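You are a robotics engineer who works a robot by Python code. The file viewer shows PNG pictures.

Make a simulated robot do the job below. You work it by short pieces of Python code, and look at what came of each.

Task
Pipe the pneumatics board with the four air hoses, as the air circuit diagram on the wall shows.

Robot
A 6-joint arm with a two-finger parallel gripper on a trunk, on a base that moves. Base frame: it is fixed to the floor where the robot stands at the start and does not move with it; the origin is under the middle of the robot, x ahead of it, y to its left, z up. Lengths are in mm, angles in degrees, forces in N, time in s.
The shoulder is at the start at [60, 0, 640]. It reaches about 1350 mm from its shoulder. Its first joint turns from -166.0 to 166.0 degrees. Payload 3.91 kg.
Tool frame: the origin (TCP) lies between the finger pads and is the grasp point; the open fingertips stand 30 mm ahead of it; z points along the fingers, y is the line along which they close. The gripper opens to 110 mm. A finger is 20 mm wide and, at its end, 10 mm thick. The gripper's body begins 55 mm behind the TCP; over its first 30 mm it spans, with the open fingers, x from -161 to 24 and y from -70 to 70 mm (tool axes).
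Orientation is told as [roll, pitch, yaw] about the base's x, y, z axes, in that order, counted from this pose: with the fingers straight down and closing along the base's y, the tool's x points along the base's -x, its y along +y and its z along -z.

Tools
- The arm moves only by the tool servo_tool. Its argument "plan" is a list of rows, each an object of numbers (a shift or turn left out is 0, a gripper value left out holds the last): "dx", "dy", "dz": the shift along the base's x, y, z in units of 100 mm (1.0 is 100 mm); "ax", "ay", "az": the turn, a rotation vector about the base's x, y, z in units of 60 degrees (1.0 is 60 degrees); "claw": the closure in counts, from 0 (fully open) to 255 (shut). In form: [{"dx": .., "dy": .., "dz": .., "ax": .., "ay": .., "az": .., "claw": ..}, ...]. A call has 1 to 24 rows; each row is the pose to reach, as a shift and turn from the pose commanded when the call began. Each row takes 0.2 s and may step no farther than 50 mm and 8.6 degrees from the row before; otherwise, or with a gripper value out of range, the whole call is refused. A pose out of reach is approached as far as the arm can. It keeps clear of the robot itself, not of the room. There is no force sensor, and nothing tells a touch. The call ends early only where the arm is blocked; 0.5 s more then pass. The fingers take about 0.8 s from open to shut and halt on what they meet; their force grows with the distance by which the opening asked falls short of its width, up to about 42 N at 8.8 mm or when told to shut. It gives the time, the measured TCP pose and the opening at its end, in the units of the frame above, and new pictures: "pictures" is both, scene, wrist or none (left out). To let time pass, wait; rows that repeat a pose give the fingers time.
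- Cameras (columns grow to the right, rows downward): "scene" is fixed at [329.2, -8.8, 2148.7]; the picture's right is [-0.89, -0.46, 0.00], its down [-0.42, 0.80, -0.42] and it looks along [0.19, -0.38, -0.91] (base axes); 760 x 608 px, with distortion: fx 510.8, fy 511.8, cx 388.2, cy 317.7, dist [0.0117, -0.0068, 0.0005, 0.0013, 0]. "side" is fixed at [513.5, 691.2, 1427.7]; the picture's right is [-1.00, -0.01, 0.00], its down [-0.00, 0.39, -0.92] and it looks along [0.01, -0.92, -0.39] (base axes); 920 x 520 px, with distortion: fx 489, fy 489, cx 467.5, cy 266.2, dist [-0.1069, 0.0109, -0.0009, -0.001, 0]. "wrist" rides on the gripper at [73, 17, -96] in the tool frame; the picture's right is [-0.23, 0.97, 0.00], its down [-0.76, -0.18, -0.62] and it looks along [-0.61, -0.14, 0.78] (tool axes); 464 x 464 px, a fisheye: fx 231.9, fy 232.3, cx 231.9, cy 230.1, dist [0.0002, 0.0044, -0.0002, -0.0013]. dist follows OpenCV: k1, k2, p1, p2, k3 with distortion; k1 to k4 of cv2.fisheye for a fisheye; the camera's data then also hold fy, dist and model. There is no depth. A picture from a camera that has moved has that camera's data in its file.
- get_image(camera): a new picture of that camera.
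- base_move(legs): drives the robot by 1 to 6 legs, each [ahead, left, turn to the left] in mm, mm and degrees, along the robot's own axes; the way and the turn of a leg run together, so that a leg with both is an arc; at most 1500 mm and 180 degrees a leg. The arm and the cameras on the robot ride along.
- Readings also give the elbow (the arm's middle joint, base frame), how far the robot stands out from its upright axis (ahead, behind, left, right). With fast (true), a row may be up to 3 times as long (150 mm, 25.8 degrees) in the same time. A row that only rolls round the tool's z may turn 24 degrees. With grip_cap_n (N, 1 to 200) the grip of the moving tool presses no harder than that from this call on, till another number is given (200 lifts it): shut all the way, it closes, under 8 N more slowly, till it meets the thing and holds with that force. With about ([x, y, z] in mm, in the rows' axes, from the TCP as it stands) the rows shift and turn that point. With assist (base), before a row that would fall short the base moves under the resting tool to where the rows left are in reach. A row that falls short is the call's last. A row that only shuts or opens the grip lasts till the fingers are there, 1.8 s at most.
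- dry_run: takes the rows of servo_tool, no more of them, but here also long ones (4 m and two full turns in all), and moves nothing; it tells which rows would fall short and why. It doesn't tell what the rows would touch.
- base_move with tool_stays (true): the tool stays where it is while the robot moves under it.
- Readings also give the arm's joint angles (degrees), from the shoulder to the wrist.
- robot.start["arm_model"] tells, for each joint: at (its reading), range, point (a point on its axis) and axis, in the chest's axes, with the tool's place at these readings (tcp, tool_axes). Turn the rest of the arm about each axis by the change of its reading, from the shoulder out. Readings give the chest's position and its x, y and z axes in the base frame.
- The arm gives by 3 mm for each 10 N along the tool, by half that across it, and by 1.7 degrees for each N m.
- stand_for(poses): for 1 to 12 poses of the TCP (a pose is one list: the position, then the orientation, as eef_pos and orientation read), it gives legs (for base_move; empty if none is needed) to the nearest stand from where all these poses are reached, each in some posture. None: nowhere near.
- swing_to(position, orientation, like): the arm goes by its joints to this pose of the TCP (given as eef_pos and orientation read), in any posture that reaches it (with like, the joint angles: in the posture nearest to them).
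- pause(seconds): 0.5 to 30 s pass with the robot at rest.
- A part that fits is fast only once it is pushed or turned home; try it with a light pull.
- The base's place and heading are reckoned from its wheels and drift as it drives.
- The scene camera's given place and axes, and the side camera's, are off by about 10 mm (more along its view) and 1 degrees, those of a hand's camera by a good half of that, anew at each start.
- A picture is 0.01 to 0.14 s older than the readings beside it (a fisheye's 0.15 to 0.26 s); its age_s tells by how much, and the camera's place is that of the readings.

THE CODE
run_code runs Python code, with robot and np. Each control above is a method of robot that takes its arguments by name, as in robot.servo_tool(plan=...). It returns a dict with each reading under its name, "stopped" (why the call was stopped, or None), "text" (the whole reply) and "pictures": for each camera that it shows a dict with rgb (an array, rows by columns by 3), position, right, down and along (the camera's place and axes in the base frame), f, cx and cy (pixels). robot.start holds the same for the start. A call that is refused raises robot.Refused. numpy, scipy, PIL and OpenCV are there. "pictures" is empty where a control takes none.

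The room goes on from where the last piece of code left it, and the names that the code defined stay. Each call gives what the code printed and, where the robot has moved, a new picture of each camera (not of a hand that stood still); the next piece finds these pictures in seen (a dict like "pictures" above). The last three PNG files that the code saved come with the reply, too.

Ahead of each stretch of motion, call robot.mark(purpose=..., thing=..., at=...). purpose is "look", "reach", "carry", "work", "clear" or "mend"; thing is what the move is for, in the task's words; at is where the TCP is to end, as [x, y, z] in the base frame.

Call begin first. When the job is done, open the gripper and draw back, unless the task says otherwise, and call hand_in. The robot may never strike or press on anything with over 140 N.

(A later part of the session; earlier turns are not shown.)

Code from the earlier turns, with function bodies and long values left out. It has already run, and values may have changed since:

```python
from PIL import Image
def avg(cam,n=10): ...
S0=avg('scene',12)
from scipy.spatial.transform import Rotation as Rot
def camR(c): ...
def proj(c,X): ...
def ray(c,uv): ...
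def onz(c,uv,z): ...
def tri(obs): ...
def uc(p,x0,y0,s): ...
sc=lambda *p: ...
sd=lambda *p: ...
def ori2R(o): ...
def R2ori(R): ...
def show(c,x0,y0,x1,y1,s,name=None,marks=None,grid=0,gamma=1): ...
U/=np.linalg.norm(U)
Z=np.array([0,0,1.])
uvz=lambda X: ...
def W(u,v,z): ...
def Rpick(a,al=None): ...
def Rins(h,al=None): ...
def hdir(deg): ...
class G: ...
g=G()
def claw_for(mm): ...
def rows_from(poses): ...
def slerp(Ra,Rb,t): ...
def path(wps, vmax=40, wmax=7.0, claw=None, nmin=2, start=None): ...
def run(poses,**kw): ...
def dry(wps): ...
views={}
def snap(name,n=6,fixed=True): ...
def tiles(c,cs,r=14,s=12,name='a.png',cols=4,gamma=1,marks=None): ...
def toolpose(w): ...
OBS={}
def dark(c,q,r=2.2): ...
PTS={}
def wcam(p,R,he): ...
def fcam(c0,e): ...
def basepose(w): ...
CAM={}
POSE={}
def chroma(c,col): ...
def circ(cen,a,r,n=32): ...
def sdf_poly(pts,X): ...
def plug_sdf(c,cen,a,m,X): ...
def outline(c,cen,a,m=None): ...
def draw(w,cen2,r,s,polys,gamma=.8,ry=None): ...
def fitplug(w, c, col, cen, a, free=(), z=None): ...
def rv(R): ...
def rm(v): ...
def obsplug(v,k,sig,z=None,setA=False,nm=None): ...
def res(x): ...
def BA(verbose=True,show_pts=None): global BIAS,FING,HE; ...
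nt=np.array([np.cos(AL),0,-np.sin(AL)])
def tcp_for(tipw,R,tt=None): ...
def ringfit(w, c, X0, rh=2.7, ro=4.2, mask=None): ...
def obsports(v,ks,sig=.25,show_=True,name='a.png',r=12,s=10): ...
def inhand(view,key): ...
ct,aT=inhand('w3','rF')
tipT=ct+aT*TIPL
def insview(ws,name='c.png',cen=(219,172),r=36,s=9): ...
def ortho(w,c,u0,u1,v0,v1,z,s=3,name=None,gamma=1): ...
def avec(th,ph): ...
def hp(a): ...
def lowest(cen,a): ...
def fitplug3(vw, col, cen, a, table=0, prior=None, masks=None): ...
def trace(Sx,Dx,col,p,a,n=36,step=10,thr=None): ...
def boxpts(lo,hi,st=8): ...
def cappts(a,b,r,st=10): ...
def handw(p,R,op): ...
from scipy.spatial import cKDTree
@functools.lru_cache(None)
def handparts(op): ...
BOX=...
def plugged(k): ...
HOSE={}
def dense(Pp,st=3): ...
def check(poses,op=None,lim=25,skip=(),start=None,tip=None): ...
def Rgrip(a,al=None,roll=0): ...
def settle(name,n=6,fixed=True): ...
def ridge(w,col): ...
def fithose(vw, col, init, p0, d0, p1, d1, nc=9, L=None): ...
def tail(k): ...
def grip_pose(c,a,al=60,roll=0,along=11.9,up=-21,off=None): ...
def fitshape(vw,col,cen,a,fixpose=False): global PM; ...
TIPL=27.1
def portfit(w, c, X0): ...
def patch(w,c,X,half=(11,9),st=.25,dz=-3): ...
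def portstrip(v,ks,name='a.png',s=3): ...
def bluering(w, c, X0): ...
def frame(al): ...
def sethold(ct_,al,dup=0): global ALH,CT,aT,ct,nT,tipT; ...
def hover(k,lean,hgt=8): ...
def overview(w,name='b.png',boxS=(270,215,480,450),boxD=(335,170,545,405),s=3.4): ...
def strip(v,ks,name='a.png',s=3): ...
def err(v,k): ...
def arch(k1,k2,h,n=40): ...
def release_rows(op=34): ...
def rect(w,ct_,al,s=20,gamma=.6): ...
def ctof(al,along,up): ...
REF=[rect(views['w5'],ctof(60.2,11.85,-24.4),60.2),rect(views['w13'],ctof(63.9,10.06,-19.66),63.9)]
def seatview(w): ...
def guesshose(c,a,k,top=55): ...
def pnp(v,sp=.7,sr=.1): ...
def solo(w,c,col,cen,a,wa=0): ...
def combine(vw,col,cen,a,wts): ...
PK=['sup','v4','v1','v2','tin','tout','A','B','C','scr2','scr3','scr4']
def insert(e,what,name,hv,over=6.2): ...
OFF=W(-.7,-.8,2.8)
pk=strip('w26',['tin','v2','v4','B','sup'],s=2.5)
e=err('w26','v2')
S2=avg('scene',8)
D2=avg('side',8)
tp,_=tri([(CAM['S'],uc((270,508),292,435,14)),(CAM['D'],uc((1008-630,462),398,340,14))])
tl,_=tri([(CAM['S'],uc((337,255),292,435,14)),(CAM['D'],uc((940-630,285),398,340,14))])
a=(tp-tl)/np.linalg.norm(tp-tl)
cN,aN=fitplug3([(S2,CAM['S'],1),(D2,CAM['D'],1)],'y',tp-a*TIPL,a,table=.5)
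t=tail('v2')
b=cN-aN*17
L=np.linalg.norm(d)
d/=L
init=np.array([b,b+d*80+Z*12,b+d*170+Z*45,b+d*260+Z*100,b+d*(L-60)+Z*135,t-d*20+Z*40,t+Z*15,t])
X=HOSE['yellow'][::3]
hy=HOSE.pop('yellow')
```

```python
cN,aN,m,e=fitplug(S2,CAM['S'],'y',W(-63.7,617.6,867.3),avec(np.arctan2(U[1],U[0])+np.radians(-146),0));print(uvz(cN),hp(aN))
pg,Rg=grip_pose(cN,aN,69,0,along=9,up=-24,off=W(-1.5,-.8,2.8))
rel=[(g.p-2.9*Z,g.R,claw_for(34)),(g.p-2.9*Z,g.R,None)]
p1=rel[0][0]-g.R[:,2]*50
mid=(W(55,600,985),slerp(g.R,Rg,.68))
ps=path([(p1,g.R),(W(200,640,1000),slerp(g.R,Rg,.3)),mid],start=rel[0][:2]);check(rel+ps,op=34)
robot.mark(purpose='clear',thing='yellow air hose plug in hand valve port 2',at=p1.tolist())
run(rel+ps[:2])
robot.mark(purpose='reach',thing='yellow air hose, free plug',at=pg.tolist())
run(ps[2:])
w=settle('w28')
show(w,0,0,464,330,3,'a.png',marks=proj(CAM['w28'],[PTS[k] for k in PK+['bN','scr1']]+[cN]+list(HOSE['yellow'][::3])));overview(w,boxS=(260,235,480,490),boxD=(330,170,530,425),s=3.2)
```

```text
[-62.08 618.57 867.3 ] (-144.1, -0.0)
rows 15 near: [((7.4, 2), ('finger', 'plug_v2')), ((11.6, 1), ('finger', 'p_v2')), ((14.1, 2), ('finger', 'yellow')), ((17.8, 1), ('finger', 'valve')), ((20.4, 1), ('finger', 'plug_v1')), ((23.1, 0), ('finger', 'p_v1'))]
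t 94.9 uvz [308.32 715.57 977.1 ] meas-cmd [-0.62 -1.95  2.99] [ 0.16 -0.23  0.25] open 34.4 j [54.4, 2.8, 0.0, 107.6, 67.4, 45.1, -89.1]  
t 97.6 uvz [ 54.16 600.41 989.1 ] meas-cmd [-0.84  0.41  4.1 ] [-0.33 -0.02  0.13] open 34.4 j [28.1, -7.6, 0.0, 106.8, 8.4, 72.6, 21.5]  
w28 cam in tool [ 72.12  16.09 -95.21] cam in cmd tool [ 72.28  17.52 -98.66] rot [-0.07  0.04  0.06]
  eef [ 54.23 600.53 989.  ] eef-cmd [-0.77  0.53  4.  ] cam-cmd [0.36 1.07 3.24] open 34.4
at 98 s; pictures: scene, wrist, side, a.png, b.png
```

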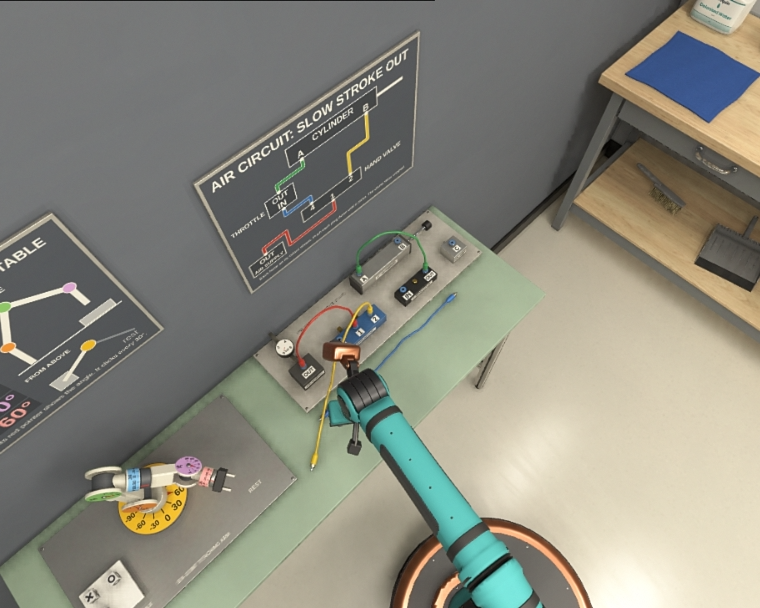

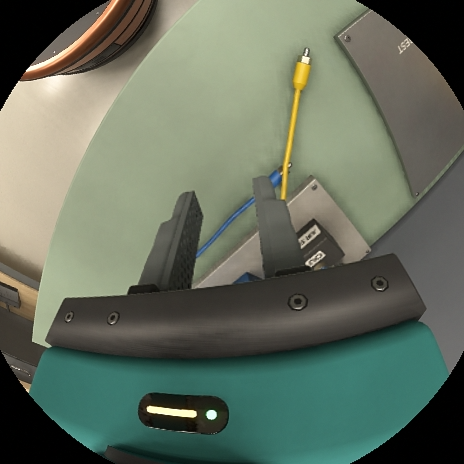

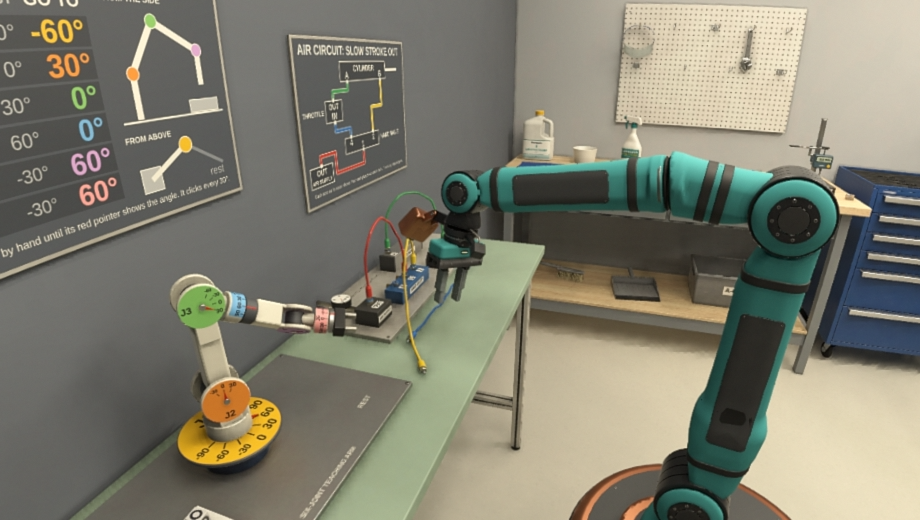

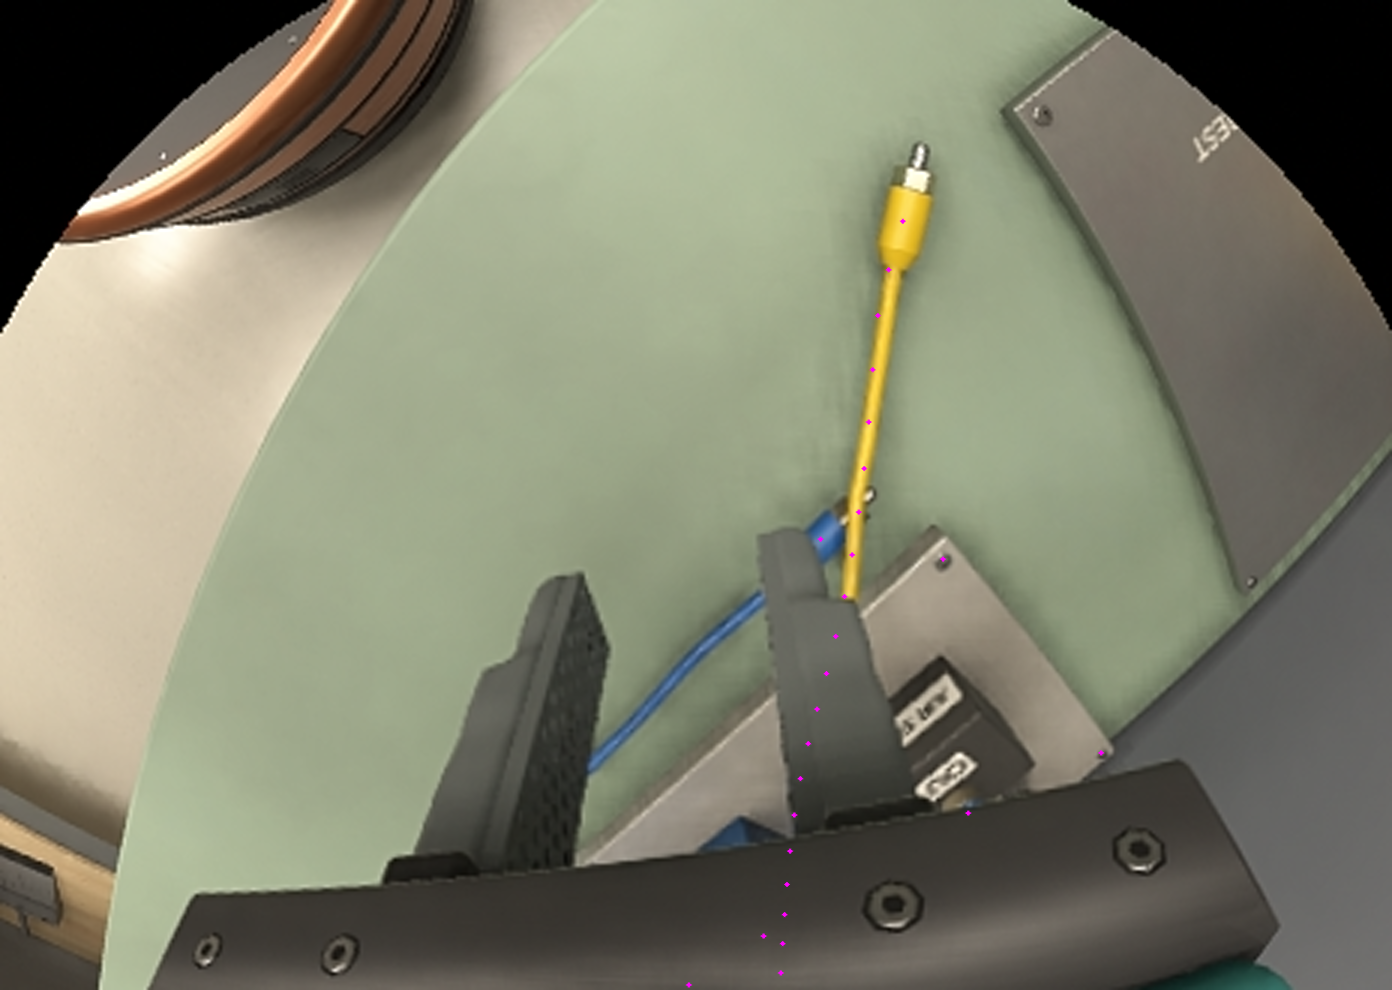

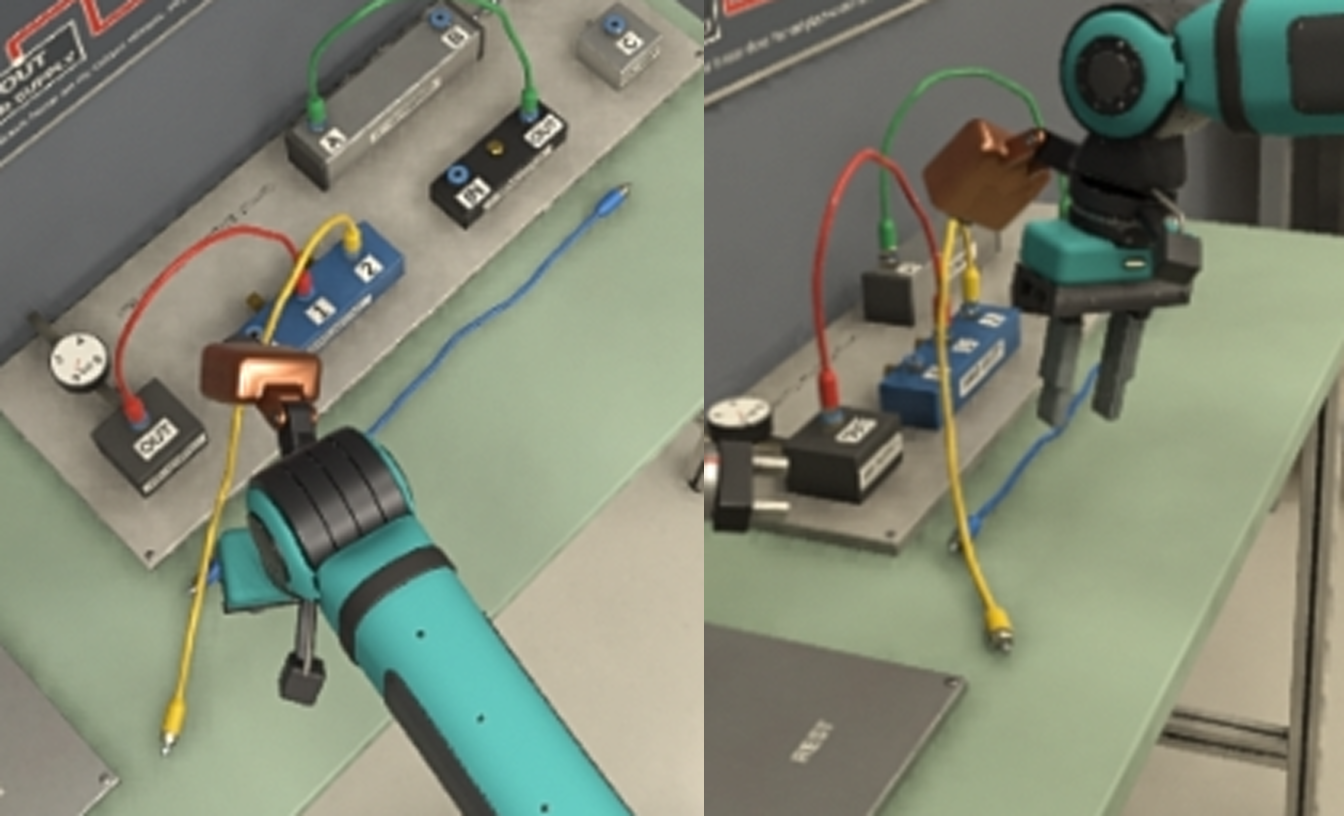

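```python
w28=views['w28'];OBS['w28','scr1']=(uc((943,561),0,0,3),.5);OBS['w28','scr4']=(uc((1102,753),0,0,3),.6);pnp('w28')
c1,a1,m,e=fitplug(w28,CAM['w28'],'y',cN,aN,z=867.4);print(uvz(c1),hp(a1),e)
c2,a2=fitplug3([(w28['S'],CAM['S'],1),(w28,CAM['w28'],1)],'y',c1,a1,table=1)
cN,aN=c1,a1
HOSE['yellow']=fithose([(w28['S'],CAM['S']),(w28['D'],CAM['D']),(views['w27'],CAM['w27']),(w28,CAM['w28'])],'y',HOSE['yellow'],cN-aN*17,-aN,tail('v2'),Z,nc=11)
for p in dense(HOSE['yellow'],30)[:8]: print(uvz(p),end=' ')
print()
for al in (64,66,68,70,72):
    pg,Rg=grip_pose(cN,aN,al,0,along=9,up=-24,off=W(-.5,-.3,2.5));print(al,end=' ');check([(pg,Rg)],op=34,start=(pg+Rg@nt*20,Rg),lim=16,skip=['table'])
hy=HOSE.pop('yellow')
for al in (66,68,70):
  for lean in (33,36,38,70,75):
    R_=Rins(hdir(lean),np.radians(al));p_=PTS['B']-R_@ctof(al,9+17.5,-24)-OFF;print(al,lean,end=' ');check([(p_,R_)],op=30,start=(p_+20*Z,R_),skip=['p_B','cyl'],lim=20)
HOSE['yellow']=hy
ortho(S0,CAM['S'],470,700,720,940,908,4,'a.png');
```

```text
pnp [-0.2  -0.32 -0.31] [ 0.01  0.03 -0.  ] [ 0.04 -0.35 -0.32  0.12]
[-62.69 618.49 867.4 ] (-145.6, -0.0) 0.12202394949617036
plug [-62.22 618.29 868.26] heading,pitch (-147.5, 4.2) lowest 860.5 rms 0.113
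y length 446.0 top [203.44 767.74 993.06]
[-48.67 628.1  867.4 ] [-24.85 646.3  868.3 ] [ -1.31 664.5  871.87] [ 22.69 680.63 879.77] [ 47.32 694.58 889.69] [ 72.5  707.51 899.62] [ 97.12 721.16 909.93] [120.16 737.59 919.87] 
64 rows 1 near: [((-5.8, 0), ('orange', 'supply')), ((-0.5, 0), ('orange', 'yellow'))]
66 rows 1 near: [((-5.6, 0), ('orange', 'supply')), ((-1.3, 0), ('orange', 'yellow')), ((15.8, 0), ('finger', 'yellow'))]
68 rows 1 near: [((-4.8, 0), ('orange', 'supply')), ((-0.3, 0), ('orange', 'yellow')), ((15.6, 0), ('finger', 'yellow'))]
70 rows 1 near: [((0.3, 0), ('orange', 'supply')), ((2.4, 0), ('orange', 'yellow')), ((15.4, 0), ('finger', 'yellow'))]
72 rows 1 near: [((5.4, 0), ('orange', 'supply')), ((8.4, 0), ('orange', 'yellow')), ((15.2, 0), ('finger', 'yellow'))]
66 33 rows 1 near: [((2.0, 0), ('body', 'green')), ((5.1, 0), ('cam', 'clamp')), ((10.7, 0), ('body', 'plug_tout'))]
66 36 rows 1 near: [((0.5, 0), ('cam', 'clamp')), ((5.2, 0), ('body', 'green')), ((10.9, 0), ('body', 'plug_tout'))]
66 38 rows 1 near: [((0.5, 0), ('cam', 'clamp')), ((7.9, 0), ('body', 'green')), ((12.1, 0), ('body', 'plug_tout')), ((16.7, 0), ('cam', 'p_C'))]
66 70 rows 1 near: [((10.2, 0), ('cam', 'clamp')), ((12.4, 0), ('body', 'wall')), ((18.8, 0), ('finger', 'wall'))]
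66 75 rows 1 near: [((5.5, 0), ('body', 'wall')), ((17.7, 0), ('finger', 'wall'))]
68 33 rows 1 near: [((2.1, 0), ('body', 'green')), ((5.2, 0), ('cam', 'clamp')), ((9.0, 0), ('body', 'plug_tout'))]
68 36 rows 1 near: [((-1.3, 0), ('cam', 'clamp')), ((5.5, 0), ('body', 'green')), ((9.2, 0), ('body', 'plug_tout'))]
68 38 rows 1 near: [((-4.3, 0), ('cam', 'clamp')), ((8.2, 0), ('body', 'green')), ((10.6, 0), ('body', 'plug_tout')), ((16.7, 0), ('cam', 'p_C'))]
68 70 rows 1 near: [((10.0, 0), ('cam', 'clamp')), ((12.9, 0), ('body', 'wall')), ((18.8, 0), ('finger', 'wall'))]
68 75 rows 1 near: [((5.9, 0), ('body', 'wall')), ((17.8, 0), ('finger', 'wall'))]
70 33 rows 1 near: [((1.9, 0), ('body', 'green')), ((5.3, 0), ('cam', 'clamp')), ((6.8, 0), ('body', 'plug_tout'))]
70 36 rows 1 near: [((-1.2, 0), ('cam', 'clamp')), ((5.7, 0), ('body', 'green')), ((7.9, 0), ('body', 'plug_tout'))]
70 38 rows 1 near: [((-4.9, 0), ('cam', 'clamp')), ((8.2, 0), ('body', 'green')), ((9.4, 0), ('body', 'plug_tout')), ((16.7, 0), ('cam', 'p_C'))]
70 70 rows 1 near: [((9.9, 0), ('cam', 'clamp')), ((13.4, 0), ('body', 'wall')), ((18.8, 0), ('finger', 'wall'))]
70 75 rows 1 near: [((6.3, 0), ('body', 'wall')), ((17.8, 0), ('finger', 'wall'))]
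at 98 s; pictures: a.png
```

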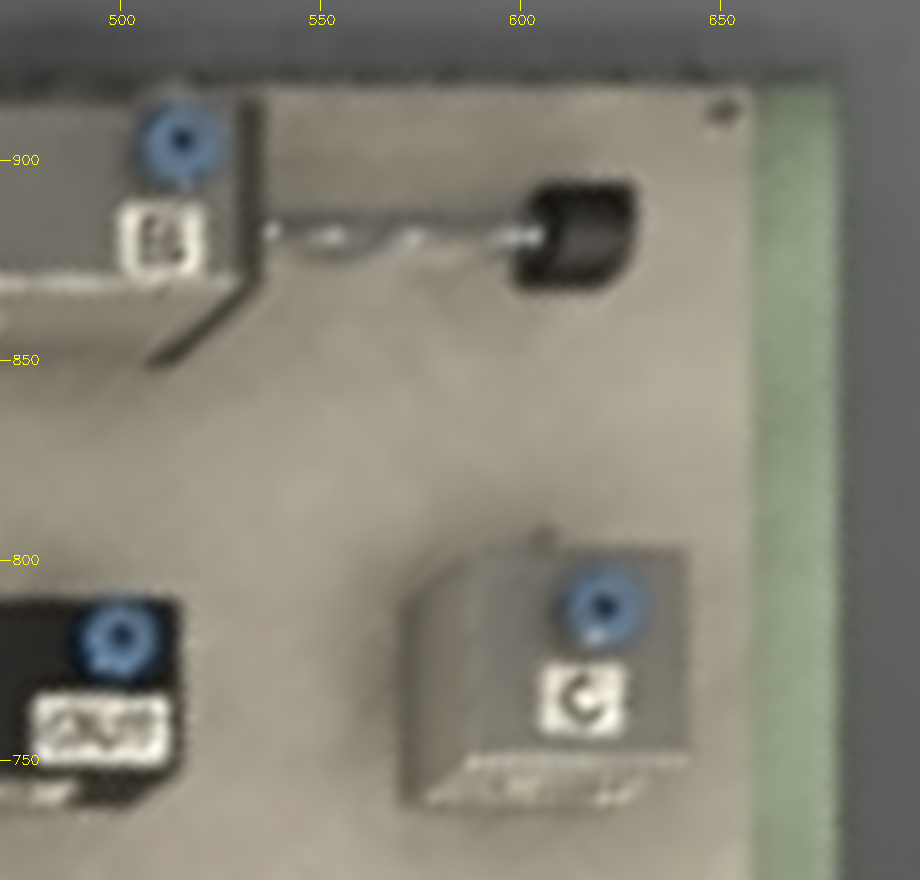

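```python
BOX['clamp']=([587,750,860],[642,803,909.5]);BOX['throttle']=([392,748,860],[517,793,901])
CT=wcam(np.zeros(3),np.eye(3),HE)
for px in [(47,341),(425,311),(64,298),(395,254)]:
    d=ray(CT,px)[0];o=CT['position'];print(px,[ (o+d*(x-o[0])/d[0]).round(1) for x in (18,21,24)])
HOSE['green']=fithose([(w28['S'],CAM['S']),(views['w25']['D'],CAM['D']),(views['w27'],CAM['w27']),(views['w26'],CAM['w26'])],'g',HOSE['green'],tail('A'),Z,tail('tout'),Z,L=355)
for p in dense(HOSE['green'],20)[-8:]: print(uvz(p),end=' ')
print()
for al in (70,71,72):
    pg,Rg=grip_pose(cN,aN,al,0,along=14,up=-24,off=W(-.5,-.3,2.5));print(al,end=' ');check([(pg,Rg)],op=34,start=(pg+Rg@nt*20,Rg),lim=16)
hy=HOSE.pop('yellow');al=71
for lean in (26,28,30,32,34):
    R_=Rins(hdir(lean),np.radians(al));p_=PTS['B']-R_@ctof(al,14+17.5,-24)-OFF;print(al,lean,end=' ');check([(p_,R_)],op=30,start=(p_+20*Z,R_),skip=['p_B','cyl'],lim=20)
HOSE['yellow']=hy
```

```text
(47, 341) [array([ 18. , -60.9, -72.9]), array([ 21. , -56.1, -74.1]), array([ 24. , -51.3, -75.3])]
(425, 311) [array([ 18. ,  58.3, -73.3]), array([ 21. ,  56.2, -74.5]), array([ 24. ,  54. , -75.7])]
(64, 298) [array([ 18. , -62.8, -52.1]), array([ 21. , -57.9, -54.6]), array([ 24., -53., -57.])]
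(395, 254) [array([ 18. ,  58.9, -52.7]), array([ 21. ,  56.7, -55.1]), array([ 24. ,  54.5, -57.5])]
g length 415.0 top [ 395.94  852.12 1102.39]
[ 457.43  833.16 1073.93] [ 470.92  823.1  1063.25] [ 481.7   810.98 1051.81] [ 488.71  805.55 1034.02] [ 493.3   801.46 1015.01] [496.43 794.51 996.54] [498.14 787.09 978.05] [498.82 781.69 958.83] 
70 rows 1 near: [((-0.7, 0), ('orange', 'supply')), ((-0.2, 0), ('finger', 'table')), ((1.1, 0), ('orange', 'yellow')), ((14.4, 0), ('finger', 'yellow'))]
71 rows 1 near: [((-0.2, 0), ('finger', 'table')), ((2.1, 0), ('orange', 'supply')), ((3.7, 0), ('orange', 'yellow')), ((14.4, 0), ('finger', 'yellow'))]
72 rows 1 near: [((-0.2, 0), ('finger', 'table')), ((4.6, 0), ('orange', 'supply')), ((6.7, 0), ('orange', 'yellow')), ((14.4, 0), ('finger', 'yellow'))]
71 26 rows 1 near: [((-1.2, 0), ('body', 'green')), ((10.8, 0), ('body', 'plug_tout')), ((18.8, 0), ('cam', 'throttle')), ((19.3, 0), ('cam', 'clamp'))]
71 28 rows 1 near: [((-1.9, 0), ('body', 'green')), ((10.7, 0), ('body', 'plug_tout')), ((13.8, 0), ('cam', 'clamp'))]
71 30 rows 1 near: [((-1.7, 0), ('body', 'green')), ((8.6, 0), ('cam', 'clamp')), ((10.6, 0), ('body', 'plug_tout'))]
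71 32 rows 1 near: [((-0.6, 0), ('body', 'green')), ((4.0, 0), ('cam', 'clamp')), ((10.6, 0), ('body', 'plug_tout'))]
71 34 rows 1 near: [((-0.9, 0), ('cam', 'clamp')), ((2.1, 0), ('body', 'green')), ((10.6, 0), ('body', 'plug_tout'))]
at 98 s; pictures: none, as the robot has not moved
```

```python
BOX['supply']=([33,755,860],[105,821,912.5])
def yawed(a,d): return Rot.from_rotvec(Z*np.radians(d)).apply(a)
for al in (62,64,66):
  for dy in (-4,-6,-8):
    pg,Rg=grip_pose(cN,yawed(aN,dy),al,0,along=13,up=-24,off=W(-.5,-.3,2.5));print(al,dy,end=' ');check([(pg,Rg)],op=34,start=(pg+Rg@nt*20,Rg),lim=14,skip=['table'])
    X=handw(pg+OFF,Rg,34)['orange'];H_=dense(HOSE['yellow']);d,i=cKDTree(X[:,:2]).query(H_[:,:2]);m=d<3
    print('      hose pressed by',round(max(h[2]+2.6-X[np.linalg.norm(X[:,:2]-h[:2],axis=1)<4.5][:,2].min() for h in H_[m]),1),'lowest',X[:,2].min().round())
hy=HOSE.pop('yellow')
for al in (62,64,66):
  for lean in (38,42,46,50):
    R_=Rins(hdir(lean),np.radians(al));p_=PTS['B']-R_@ctof(al,13+17.5,-24)-OFF;print(al,lean,end=' ');check([(p_,R_)],op=30,start=(p_+20*Z,R_),skip=['p_B','cyl'],lim=20)
HOSE['yellow']=hy
ortho(S0,CAM['S'],0,200,700,860,912.5,5,'a.png');
```

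```text
62 -4 rows 1 near: [((-0.6, 0), ('orange', 'supply')), ((0.6, 0), ('orange', 'yellow')), ((14.0, 0), ('finger', 'yellow'))]
      hose pressed by 23.6 lowest 888.0
62 -6 rows 1 near: [((0.3, 0), ('orange', 'yellow')), ((4.4, 0), ('orange', 'supply')), ((13.4, 0), ('finger', 'yellow'))]
      hose pressed by 23.6 lowest 888.0
62 -8 rows 1 near: [((0.1, 0), ('orange', 'yellow')), ((9.6, 0), ('orange', 'supply')), ((12.8, 0), ('finger', 'yellow'))]
      hose pressed by 24.6 lowest 888.0
64 -4 rows 1 near: [((-0.6, 0), ('orange', 'supply')), ((-0.1, 0), ('orange', 'yellow')), ((13.8, 0), ('finger', 'yellow'))]
      hose pressed by 17.4 lowest 893.0
64 -6 rows 1 near: [((0.3, 0), ('orange', 'yellow')), ((4.4, 0), ('orange', 'supply')), ((13.3, 0), ('finger', 'yellow'))]
      hose pressed by 17.4 lowest 893.0
64 -8 rows 1 near: [((-0.0, 0), ('orange', 'yellow')), ((9.6, 0), ('orange', 'supply')), ((12.7, 0), ('finger', 'yellow'))]
      hose pressed by 18.4 lowest 893.0
66 -4 rows 1 near: [((-0.4, 0), ('orange', 'supply')), ((-0.0, 0), ('orange', 'yellow')), ((13.7, 0), ('finger', 'yellow'))]
      hose pressed by 11.2 lowest 898.0
66 -6 rows 1 near: [((0.1, 0), ('orange', 'yellow')), ((4.5, 0), ('orange', 'supply')), ((13.1, 0), ('finger', 'yellow'))]
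      hose pressed by 11.2 lowest 898.0
66 -8 rows 1 near: [((-0.0, 0), ('orange', 'yellow')), ((9.7, 0), ('orange', 'supply')), ((12.5, 0), ('finger', 'yellow'))]
      hose pressed by 12.2 lowest 898.0
62 38 rows 1 near: [((6.6, 0), ('body', 'green')), ((13.9, 0), ('cam', 'clamp')), ((18.0, 0), ('cam', 'p_C')), ((18.9, 0), ('body', 'plug_tout'))]
62 42 rows 1 near: [((8.9, 0), ('cam', 'p_C')), ((11.0, 0), ('body', 'green')), ((13.9, 0), ('cam', 'clamp'))]
62 46 rows 1 near: [((5.8, 0), ('cam', 'p_C')), ((13.9, 0), ('cam', 'clamp')), ((15.8, 0), ('body', 'green'))]
62 50 rows 1 near: [((4.9, 0), ('cam', 'p_C')), ((13.9, 0), ('cam', 'clamp'))]
64 38 rows 1 near: [((6.7, 0), ('body', 'green')), ((9.0, 0), ('cam', 'clamp')), ((16.9, 0), ('cam', 'p_C')), ((17.1, 0), ('body', 'plug_tout'))]
64 42 rows 1 near: [((6.3, 0), ('cam', 'p_C')), ((9.0, 0), ('cam', 'clamp')), ((11.2, 0), ('body', 'green'))]
64 46 rows 1 near: [((1.0, 0), ('cam', 'p_C')), ((9.0, 0), ('cam', 'clamp')), ((16.2, 0), ('body', 'green'))]
64 50 rows 1 near: [((-0.1, 0), ('cam', 'p_C')), ((9.0, 0), ('cam', 'clamp'))]
66 38 rows 1 near: [((4.0, 0), ('cam', 'clamp')), ((6.7, 0), ('body', 'green')), ((15.2, 0), ('body', 'plug_tout')), ((16.9, 0), ('cam', 'p_C'))]
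66 42 rows 1 near: [((4.0, 0), ('cam', 'clamp')), ((6.2, 0), ('cam', 'p_C')), ((11.4, 0), ('body', 'green')), ((19.2, 0), ('body', 'plug_tout'))]
66 46 rows 1 near: [((-2.1, 0), ('cam', 'p_C')), ((4.0, 0), ('cam', 'clamp')), ((16.6, 0), ('body', 'green'))]
66 50 rows 1 near: [((-3.7, 0), ('cam', 'p_C')), ((4.0, 0), ('cam', 'clamp'))]
at 98 s; pictures: a.png
```

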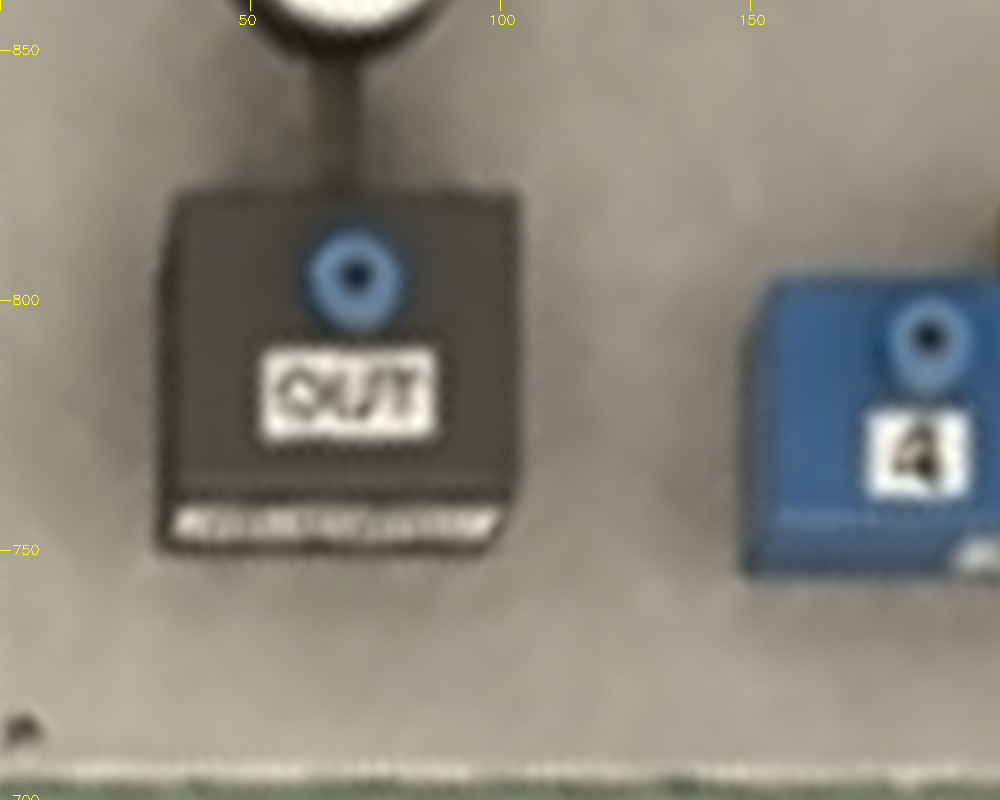

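```python
BOX['supply']=([34,763,860],[105,822,912.5])
pg,Rg=grip_pose(cN,yawed(aN,-4),64,0,along=13,up=-24,off=W(-.6,-.2,2.9))
ps=path([(pg+W(14,-6,55),Rg),(pg+22*Z,Rg)],vmax=34)+[(pg+10*Z,Rg,None),(pg+3*Z,Rg,None),(pg,Rg,None)];check(ps,op=34,lim=15)
run(ps)
w=settle('w29',n=10);w['contact']=True
show(w,0,0,464,330,3,'a.png',marks=proj(CAM['w29'],[PTS[k] for k in PK+['bN','scr1']]+[cN]));overview(w,boxS=(260,235,480,490),boxD=(330,170,530,425),s=3.2)
c_,a_,m,e=fitplug(w,CAM['w29'],'y',cN,aN);pT,RT=POSE['w29'];cT=RT.T@(c_-pT);print(uvz(c_),hp(a_),e,cT,RT.T@a_,cT@frame(64)[0],cT@frame(64)[1])
Image.fromarray(draw(w,(224,198),40,10,outline(CAM['w29'],c_,a_),ry=48)).save('c.png')
```

```text
rows 11 near: [((-0.3, 10), ('finger', 'table')), ((-0.1, 10), ('orange', 'yellow')), ((7.5, 8), ('orange', 'supply')), ((13.6, 10), ('finger', 'yellow'))]
t 100.7 uvz [-51.64 624.16 892.  ] meas-cmd [-0.75 -1.11  3.5 ] [ 0.14 -0.15  0.23] open 34.4 j [21.7, 3.5, 0.0, 107.2, 21.3, 84.9, 50.2]  
w29 cam in tool [ 71.64  16.12 -94.62] cam in cmd tool [ 74.32  15.18 -97.26] rot [ 0.01 -0.09  0.05]
  eef [-51.67 624.26 892.  ] eef-cmd [-0.78 -1.02  3.5 ] cam-cmd [-0.02 -1.28  1.61] open 34.4
[-63.46 616.25 867.4 ] (-147.0, -0.0) 0.12072381295806967 [ 2.16 -0.87 28.12] [ 0.9  -0.04  0.44] 14.272717651168895 -24.329611068309127
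at 103 s; pictures: scene, wrist, side, a.png, b.png, c.png
```

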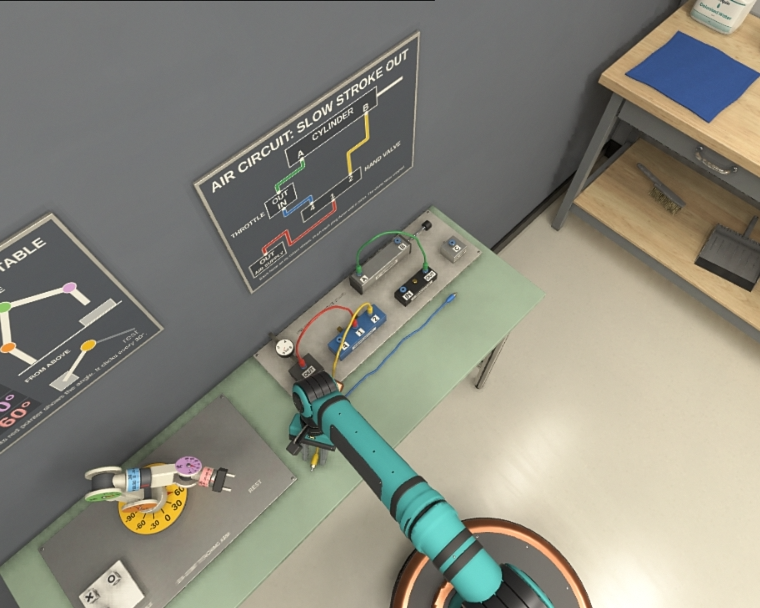

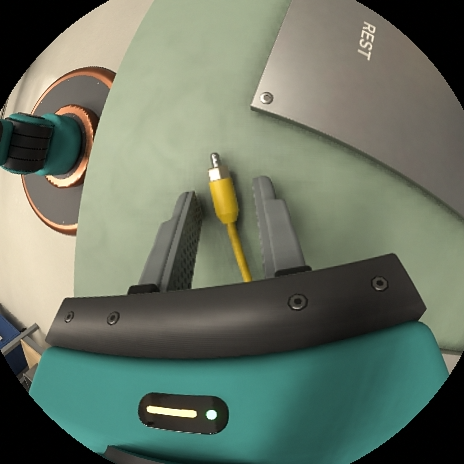

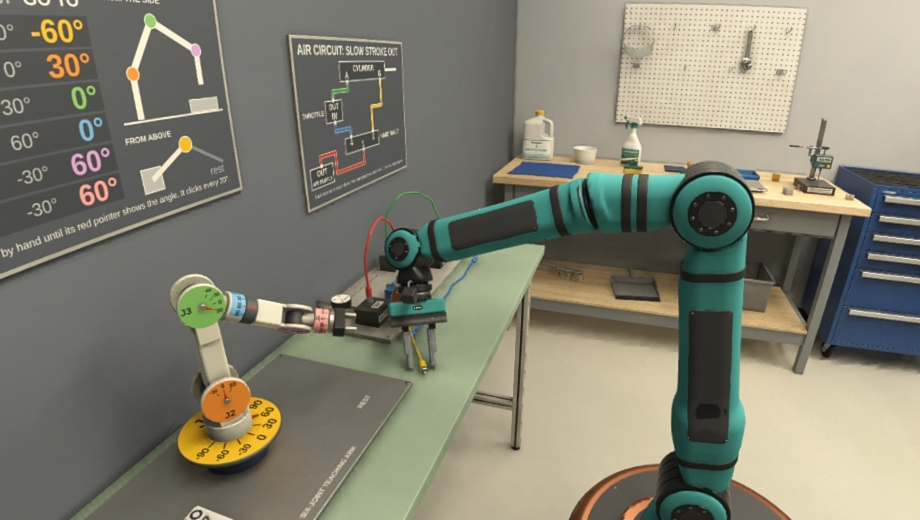

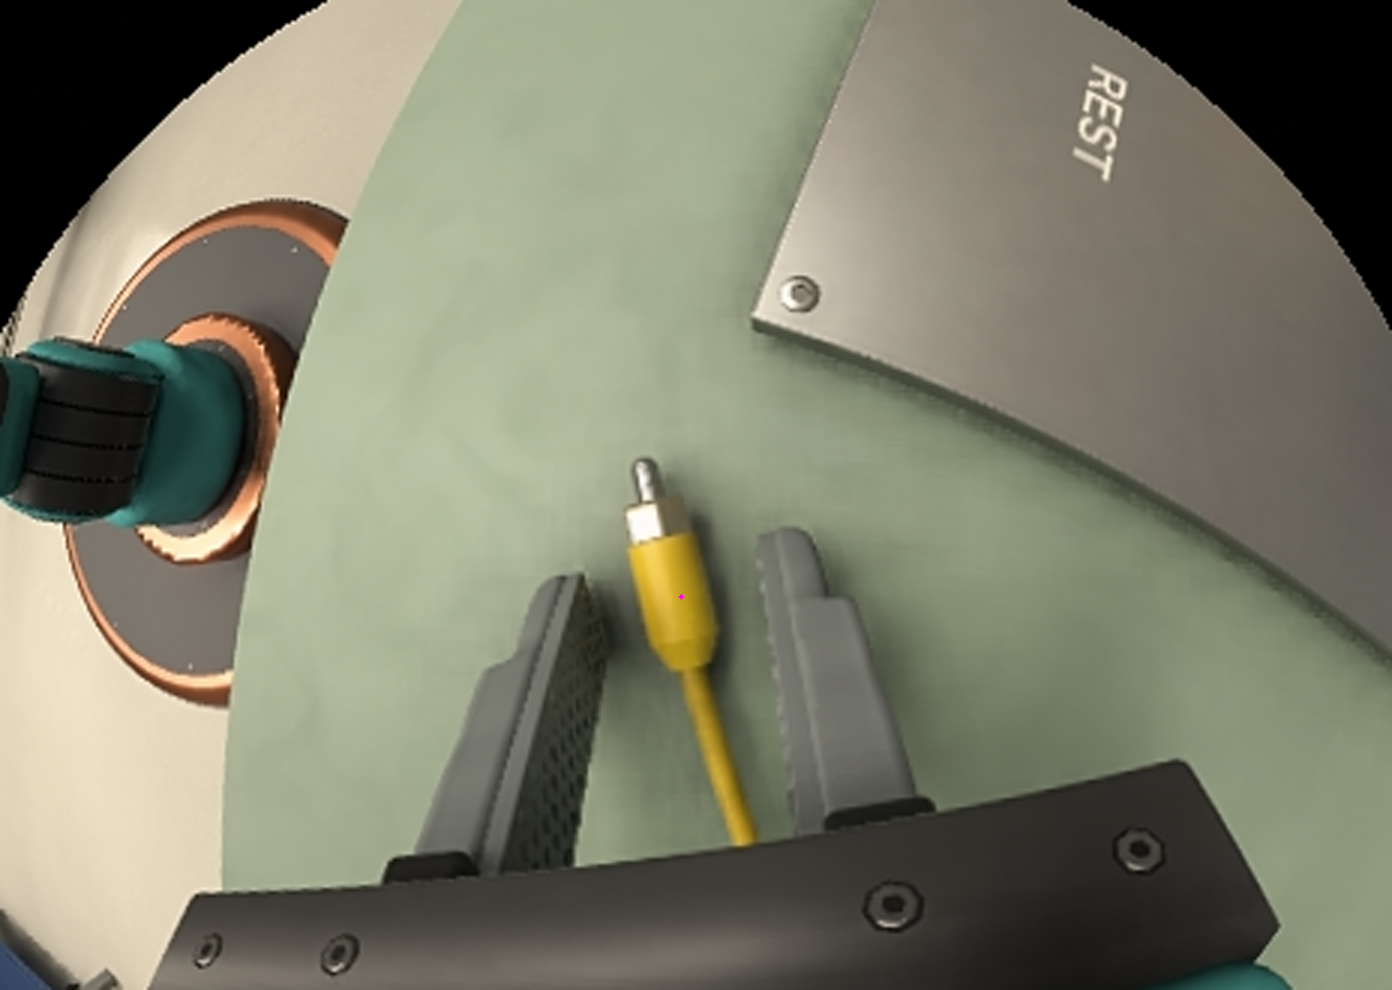

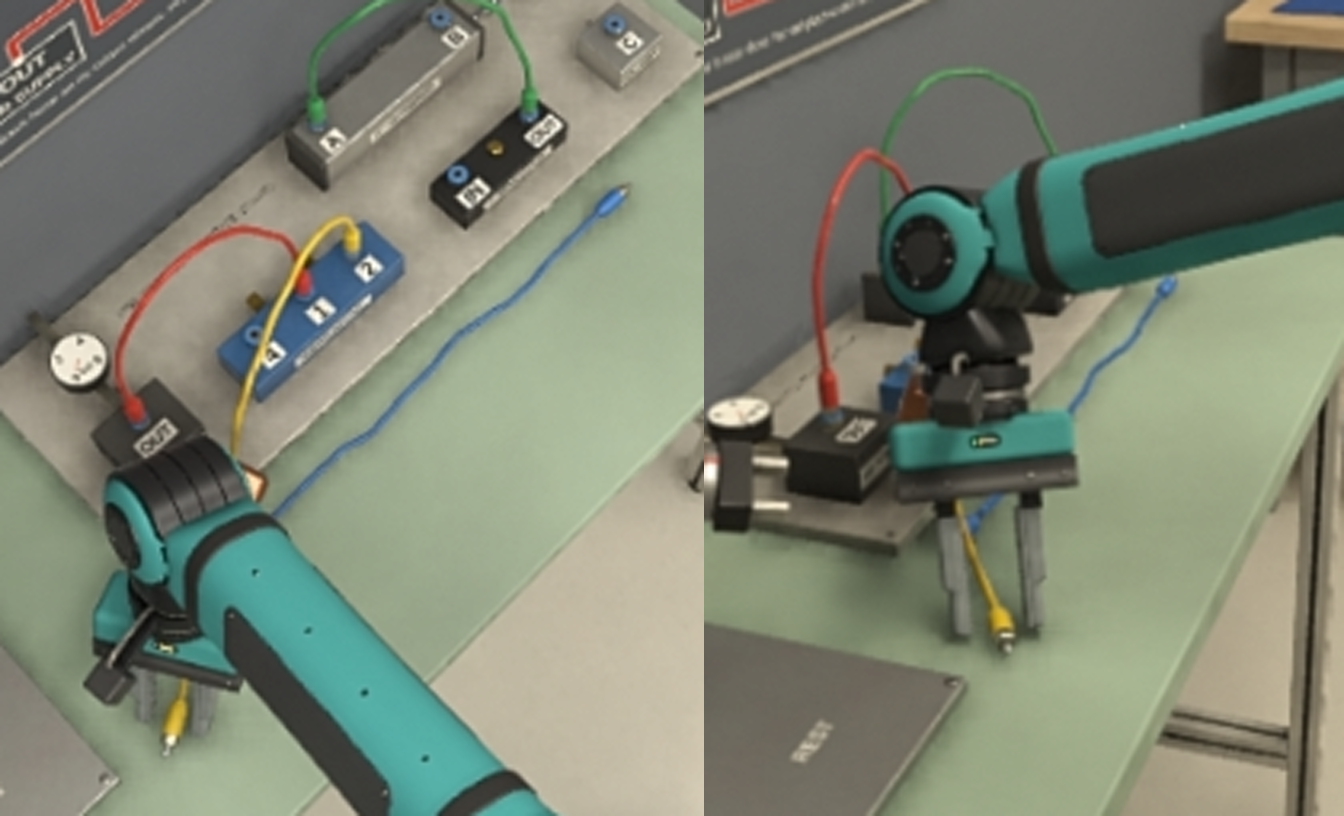

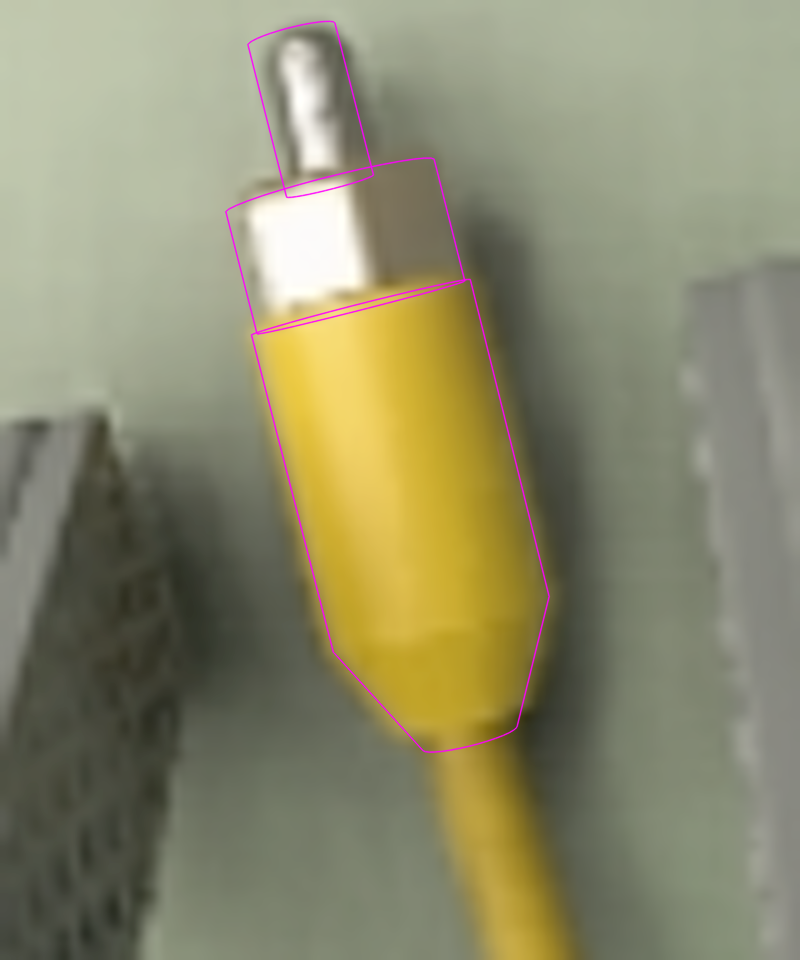

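```python
sethold(ctof(64,14.5,-24.3),64.0);OFF=W(-1.2,-1.8,1.8)
ph,Ri=hover('B',39,hgt=9);Ra=g.R.copy();HOSE.pop('yellow',None);hh=hdir(39);print(uvz(ph))
ps=path([(g.p+W(10,-2,48),slerp(Ra,Ri,.04)),(W(110,590,1020),slerp(Ra,Ri,.45)),(W(330,590,1060),slerp(Ra,Ri,.8)),(W(530,670,1075),slerp(Ra,Ri,.97)),(W(585,790,1060),Ri),(ph-hh*22+Z*36,Ri),(ph,Ri)],vmax=44);check(ps,op=13,tip=tipT)
dry([p[:2] for p in ps[::2]]+[ps[-1][:2],(ph-26*Z,Ri)])
run([(g.p,g.R,255)])
```

```text
hold: along 14.5 up -24.3 alpha 64.0
[521.62 877.54 977.47]
rows 28 near: [((6.3, 0), ('orange', 'supply')), ((7.3, 0), ('finger', 'table')), ((8.9, 27), ('body', 'green')), ((10.3, 27), ('tip', 'p_B')), ((14.3, 0), ('tip', 'table')), ((19.4, 27), ('tip', 'cyl'))]
every row is in reach
t 103.2 uvz [-51.88 624.61 892.  ] meas-cmd [-1.   -0.67  3.5 ] [ 0.02 -0.09  0.27] open 12.7 j [21.6, 3.6, 0.0, 107.1, 21.3, 85.0, 50.2]
at 103 s; pictures: scene, wrist, side
```

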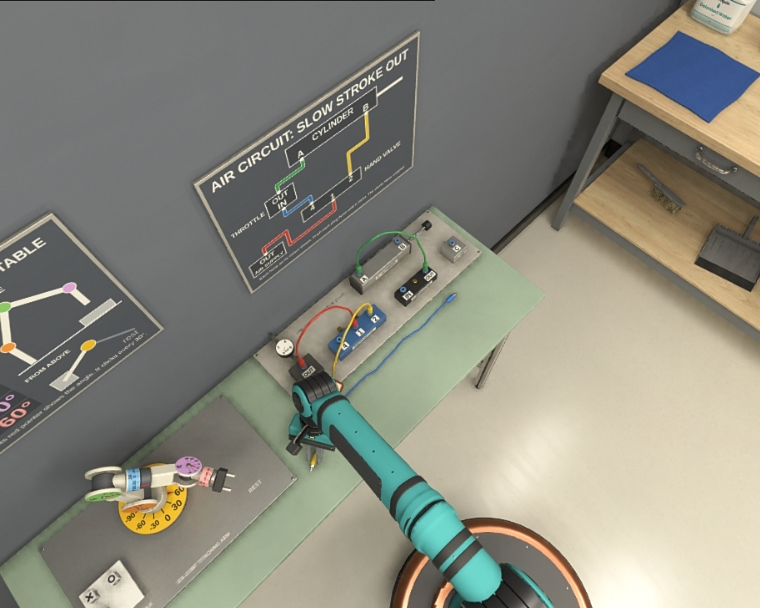

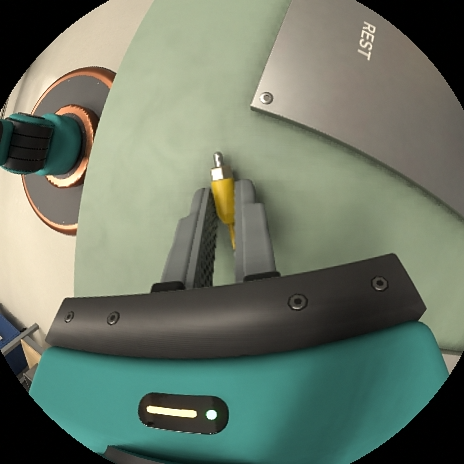

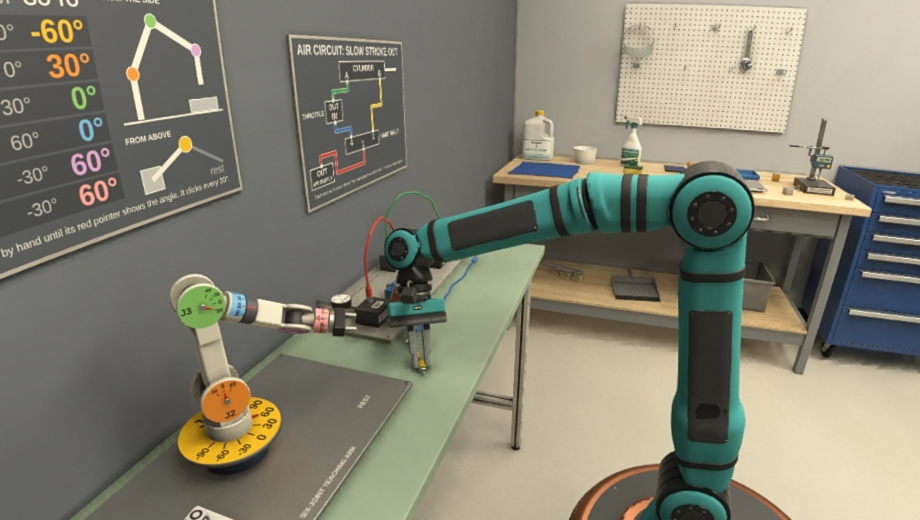

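```python
ps=path([(g.p+W(10,-2,48),slerp(Ra,Ri,.04)),(W(110,590,1020),slerp(Ra,Ri,.45)),(W(330,590,1060),slerp(Ra,Ri,.82)),(W(548,700,1075),Ri)],vmax=44);check(ps,op=13,tip=tipT)
robot.mark(purpose='carry',thing='yellow air hose to cylinder port B',at=ph.tolist())
run(ps)
w=settle('w30',n=6)
show(w,0,0,464,330,3,'a.png',marks=proj(CAM['w30'],[PTS[k] for k in PK]));overview(w,boxS=(280,180,500,420),boxD=(340,120,560,360),s=3.2)
Image.fromarray(np.hstack(REF+[rect(w,ct,ALH)])).save('c.png')
```

```text
rows 22 near: [((6.3, 0), ('orange', 'supply')), ((7.5, 0), ('finger', 'table')), ((14.5, 0), ('tip', 'table'))]
t 108.2 uvz [ 549.73  698.93 1078.8 ] meas-cmd [ 1.73 -1.07  3.8 ] [-0.07  0.3   0.05] open 12.6 j [71.4, 24.9, 0.0, 68.4, 63.8, 91.1, -94.4]  
w30 cam in tool [ 72.73  18.24 -95.87] cam in cmd tool [ 70.29  17.08 -99.41] rot [-0.25  0.08 -0.11]
  eef [ 550.02  699.02 1078.5 ] eef-cmd [ 2.02 -0.98  3.5 ] cam-cmd [ 1.27 -1.42  3.91] open 12.6
at 109 s; pictures: scene, wrist, side, a.png, b.png, c.png
```

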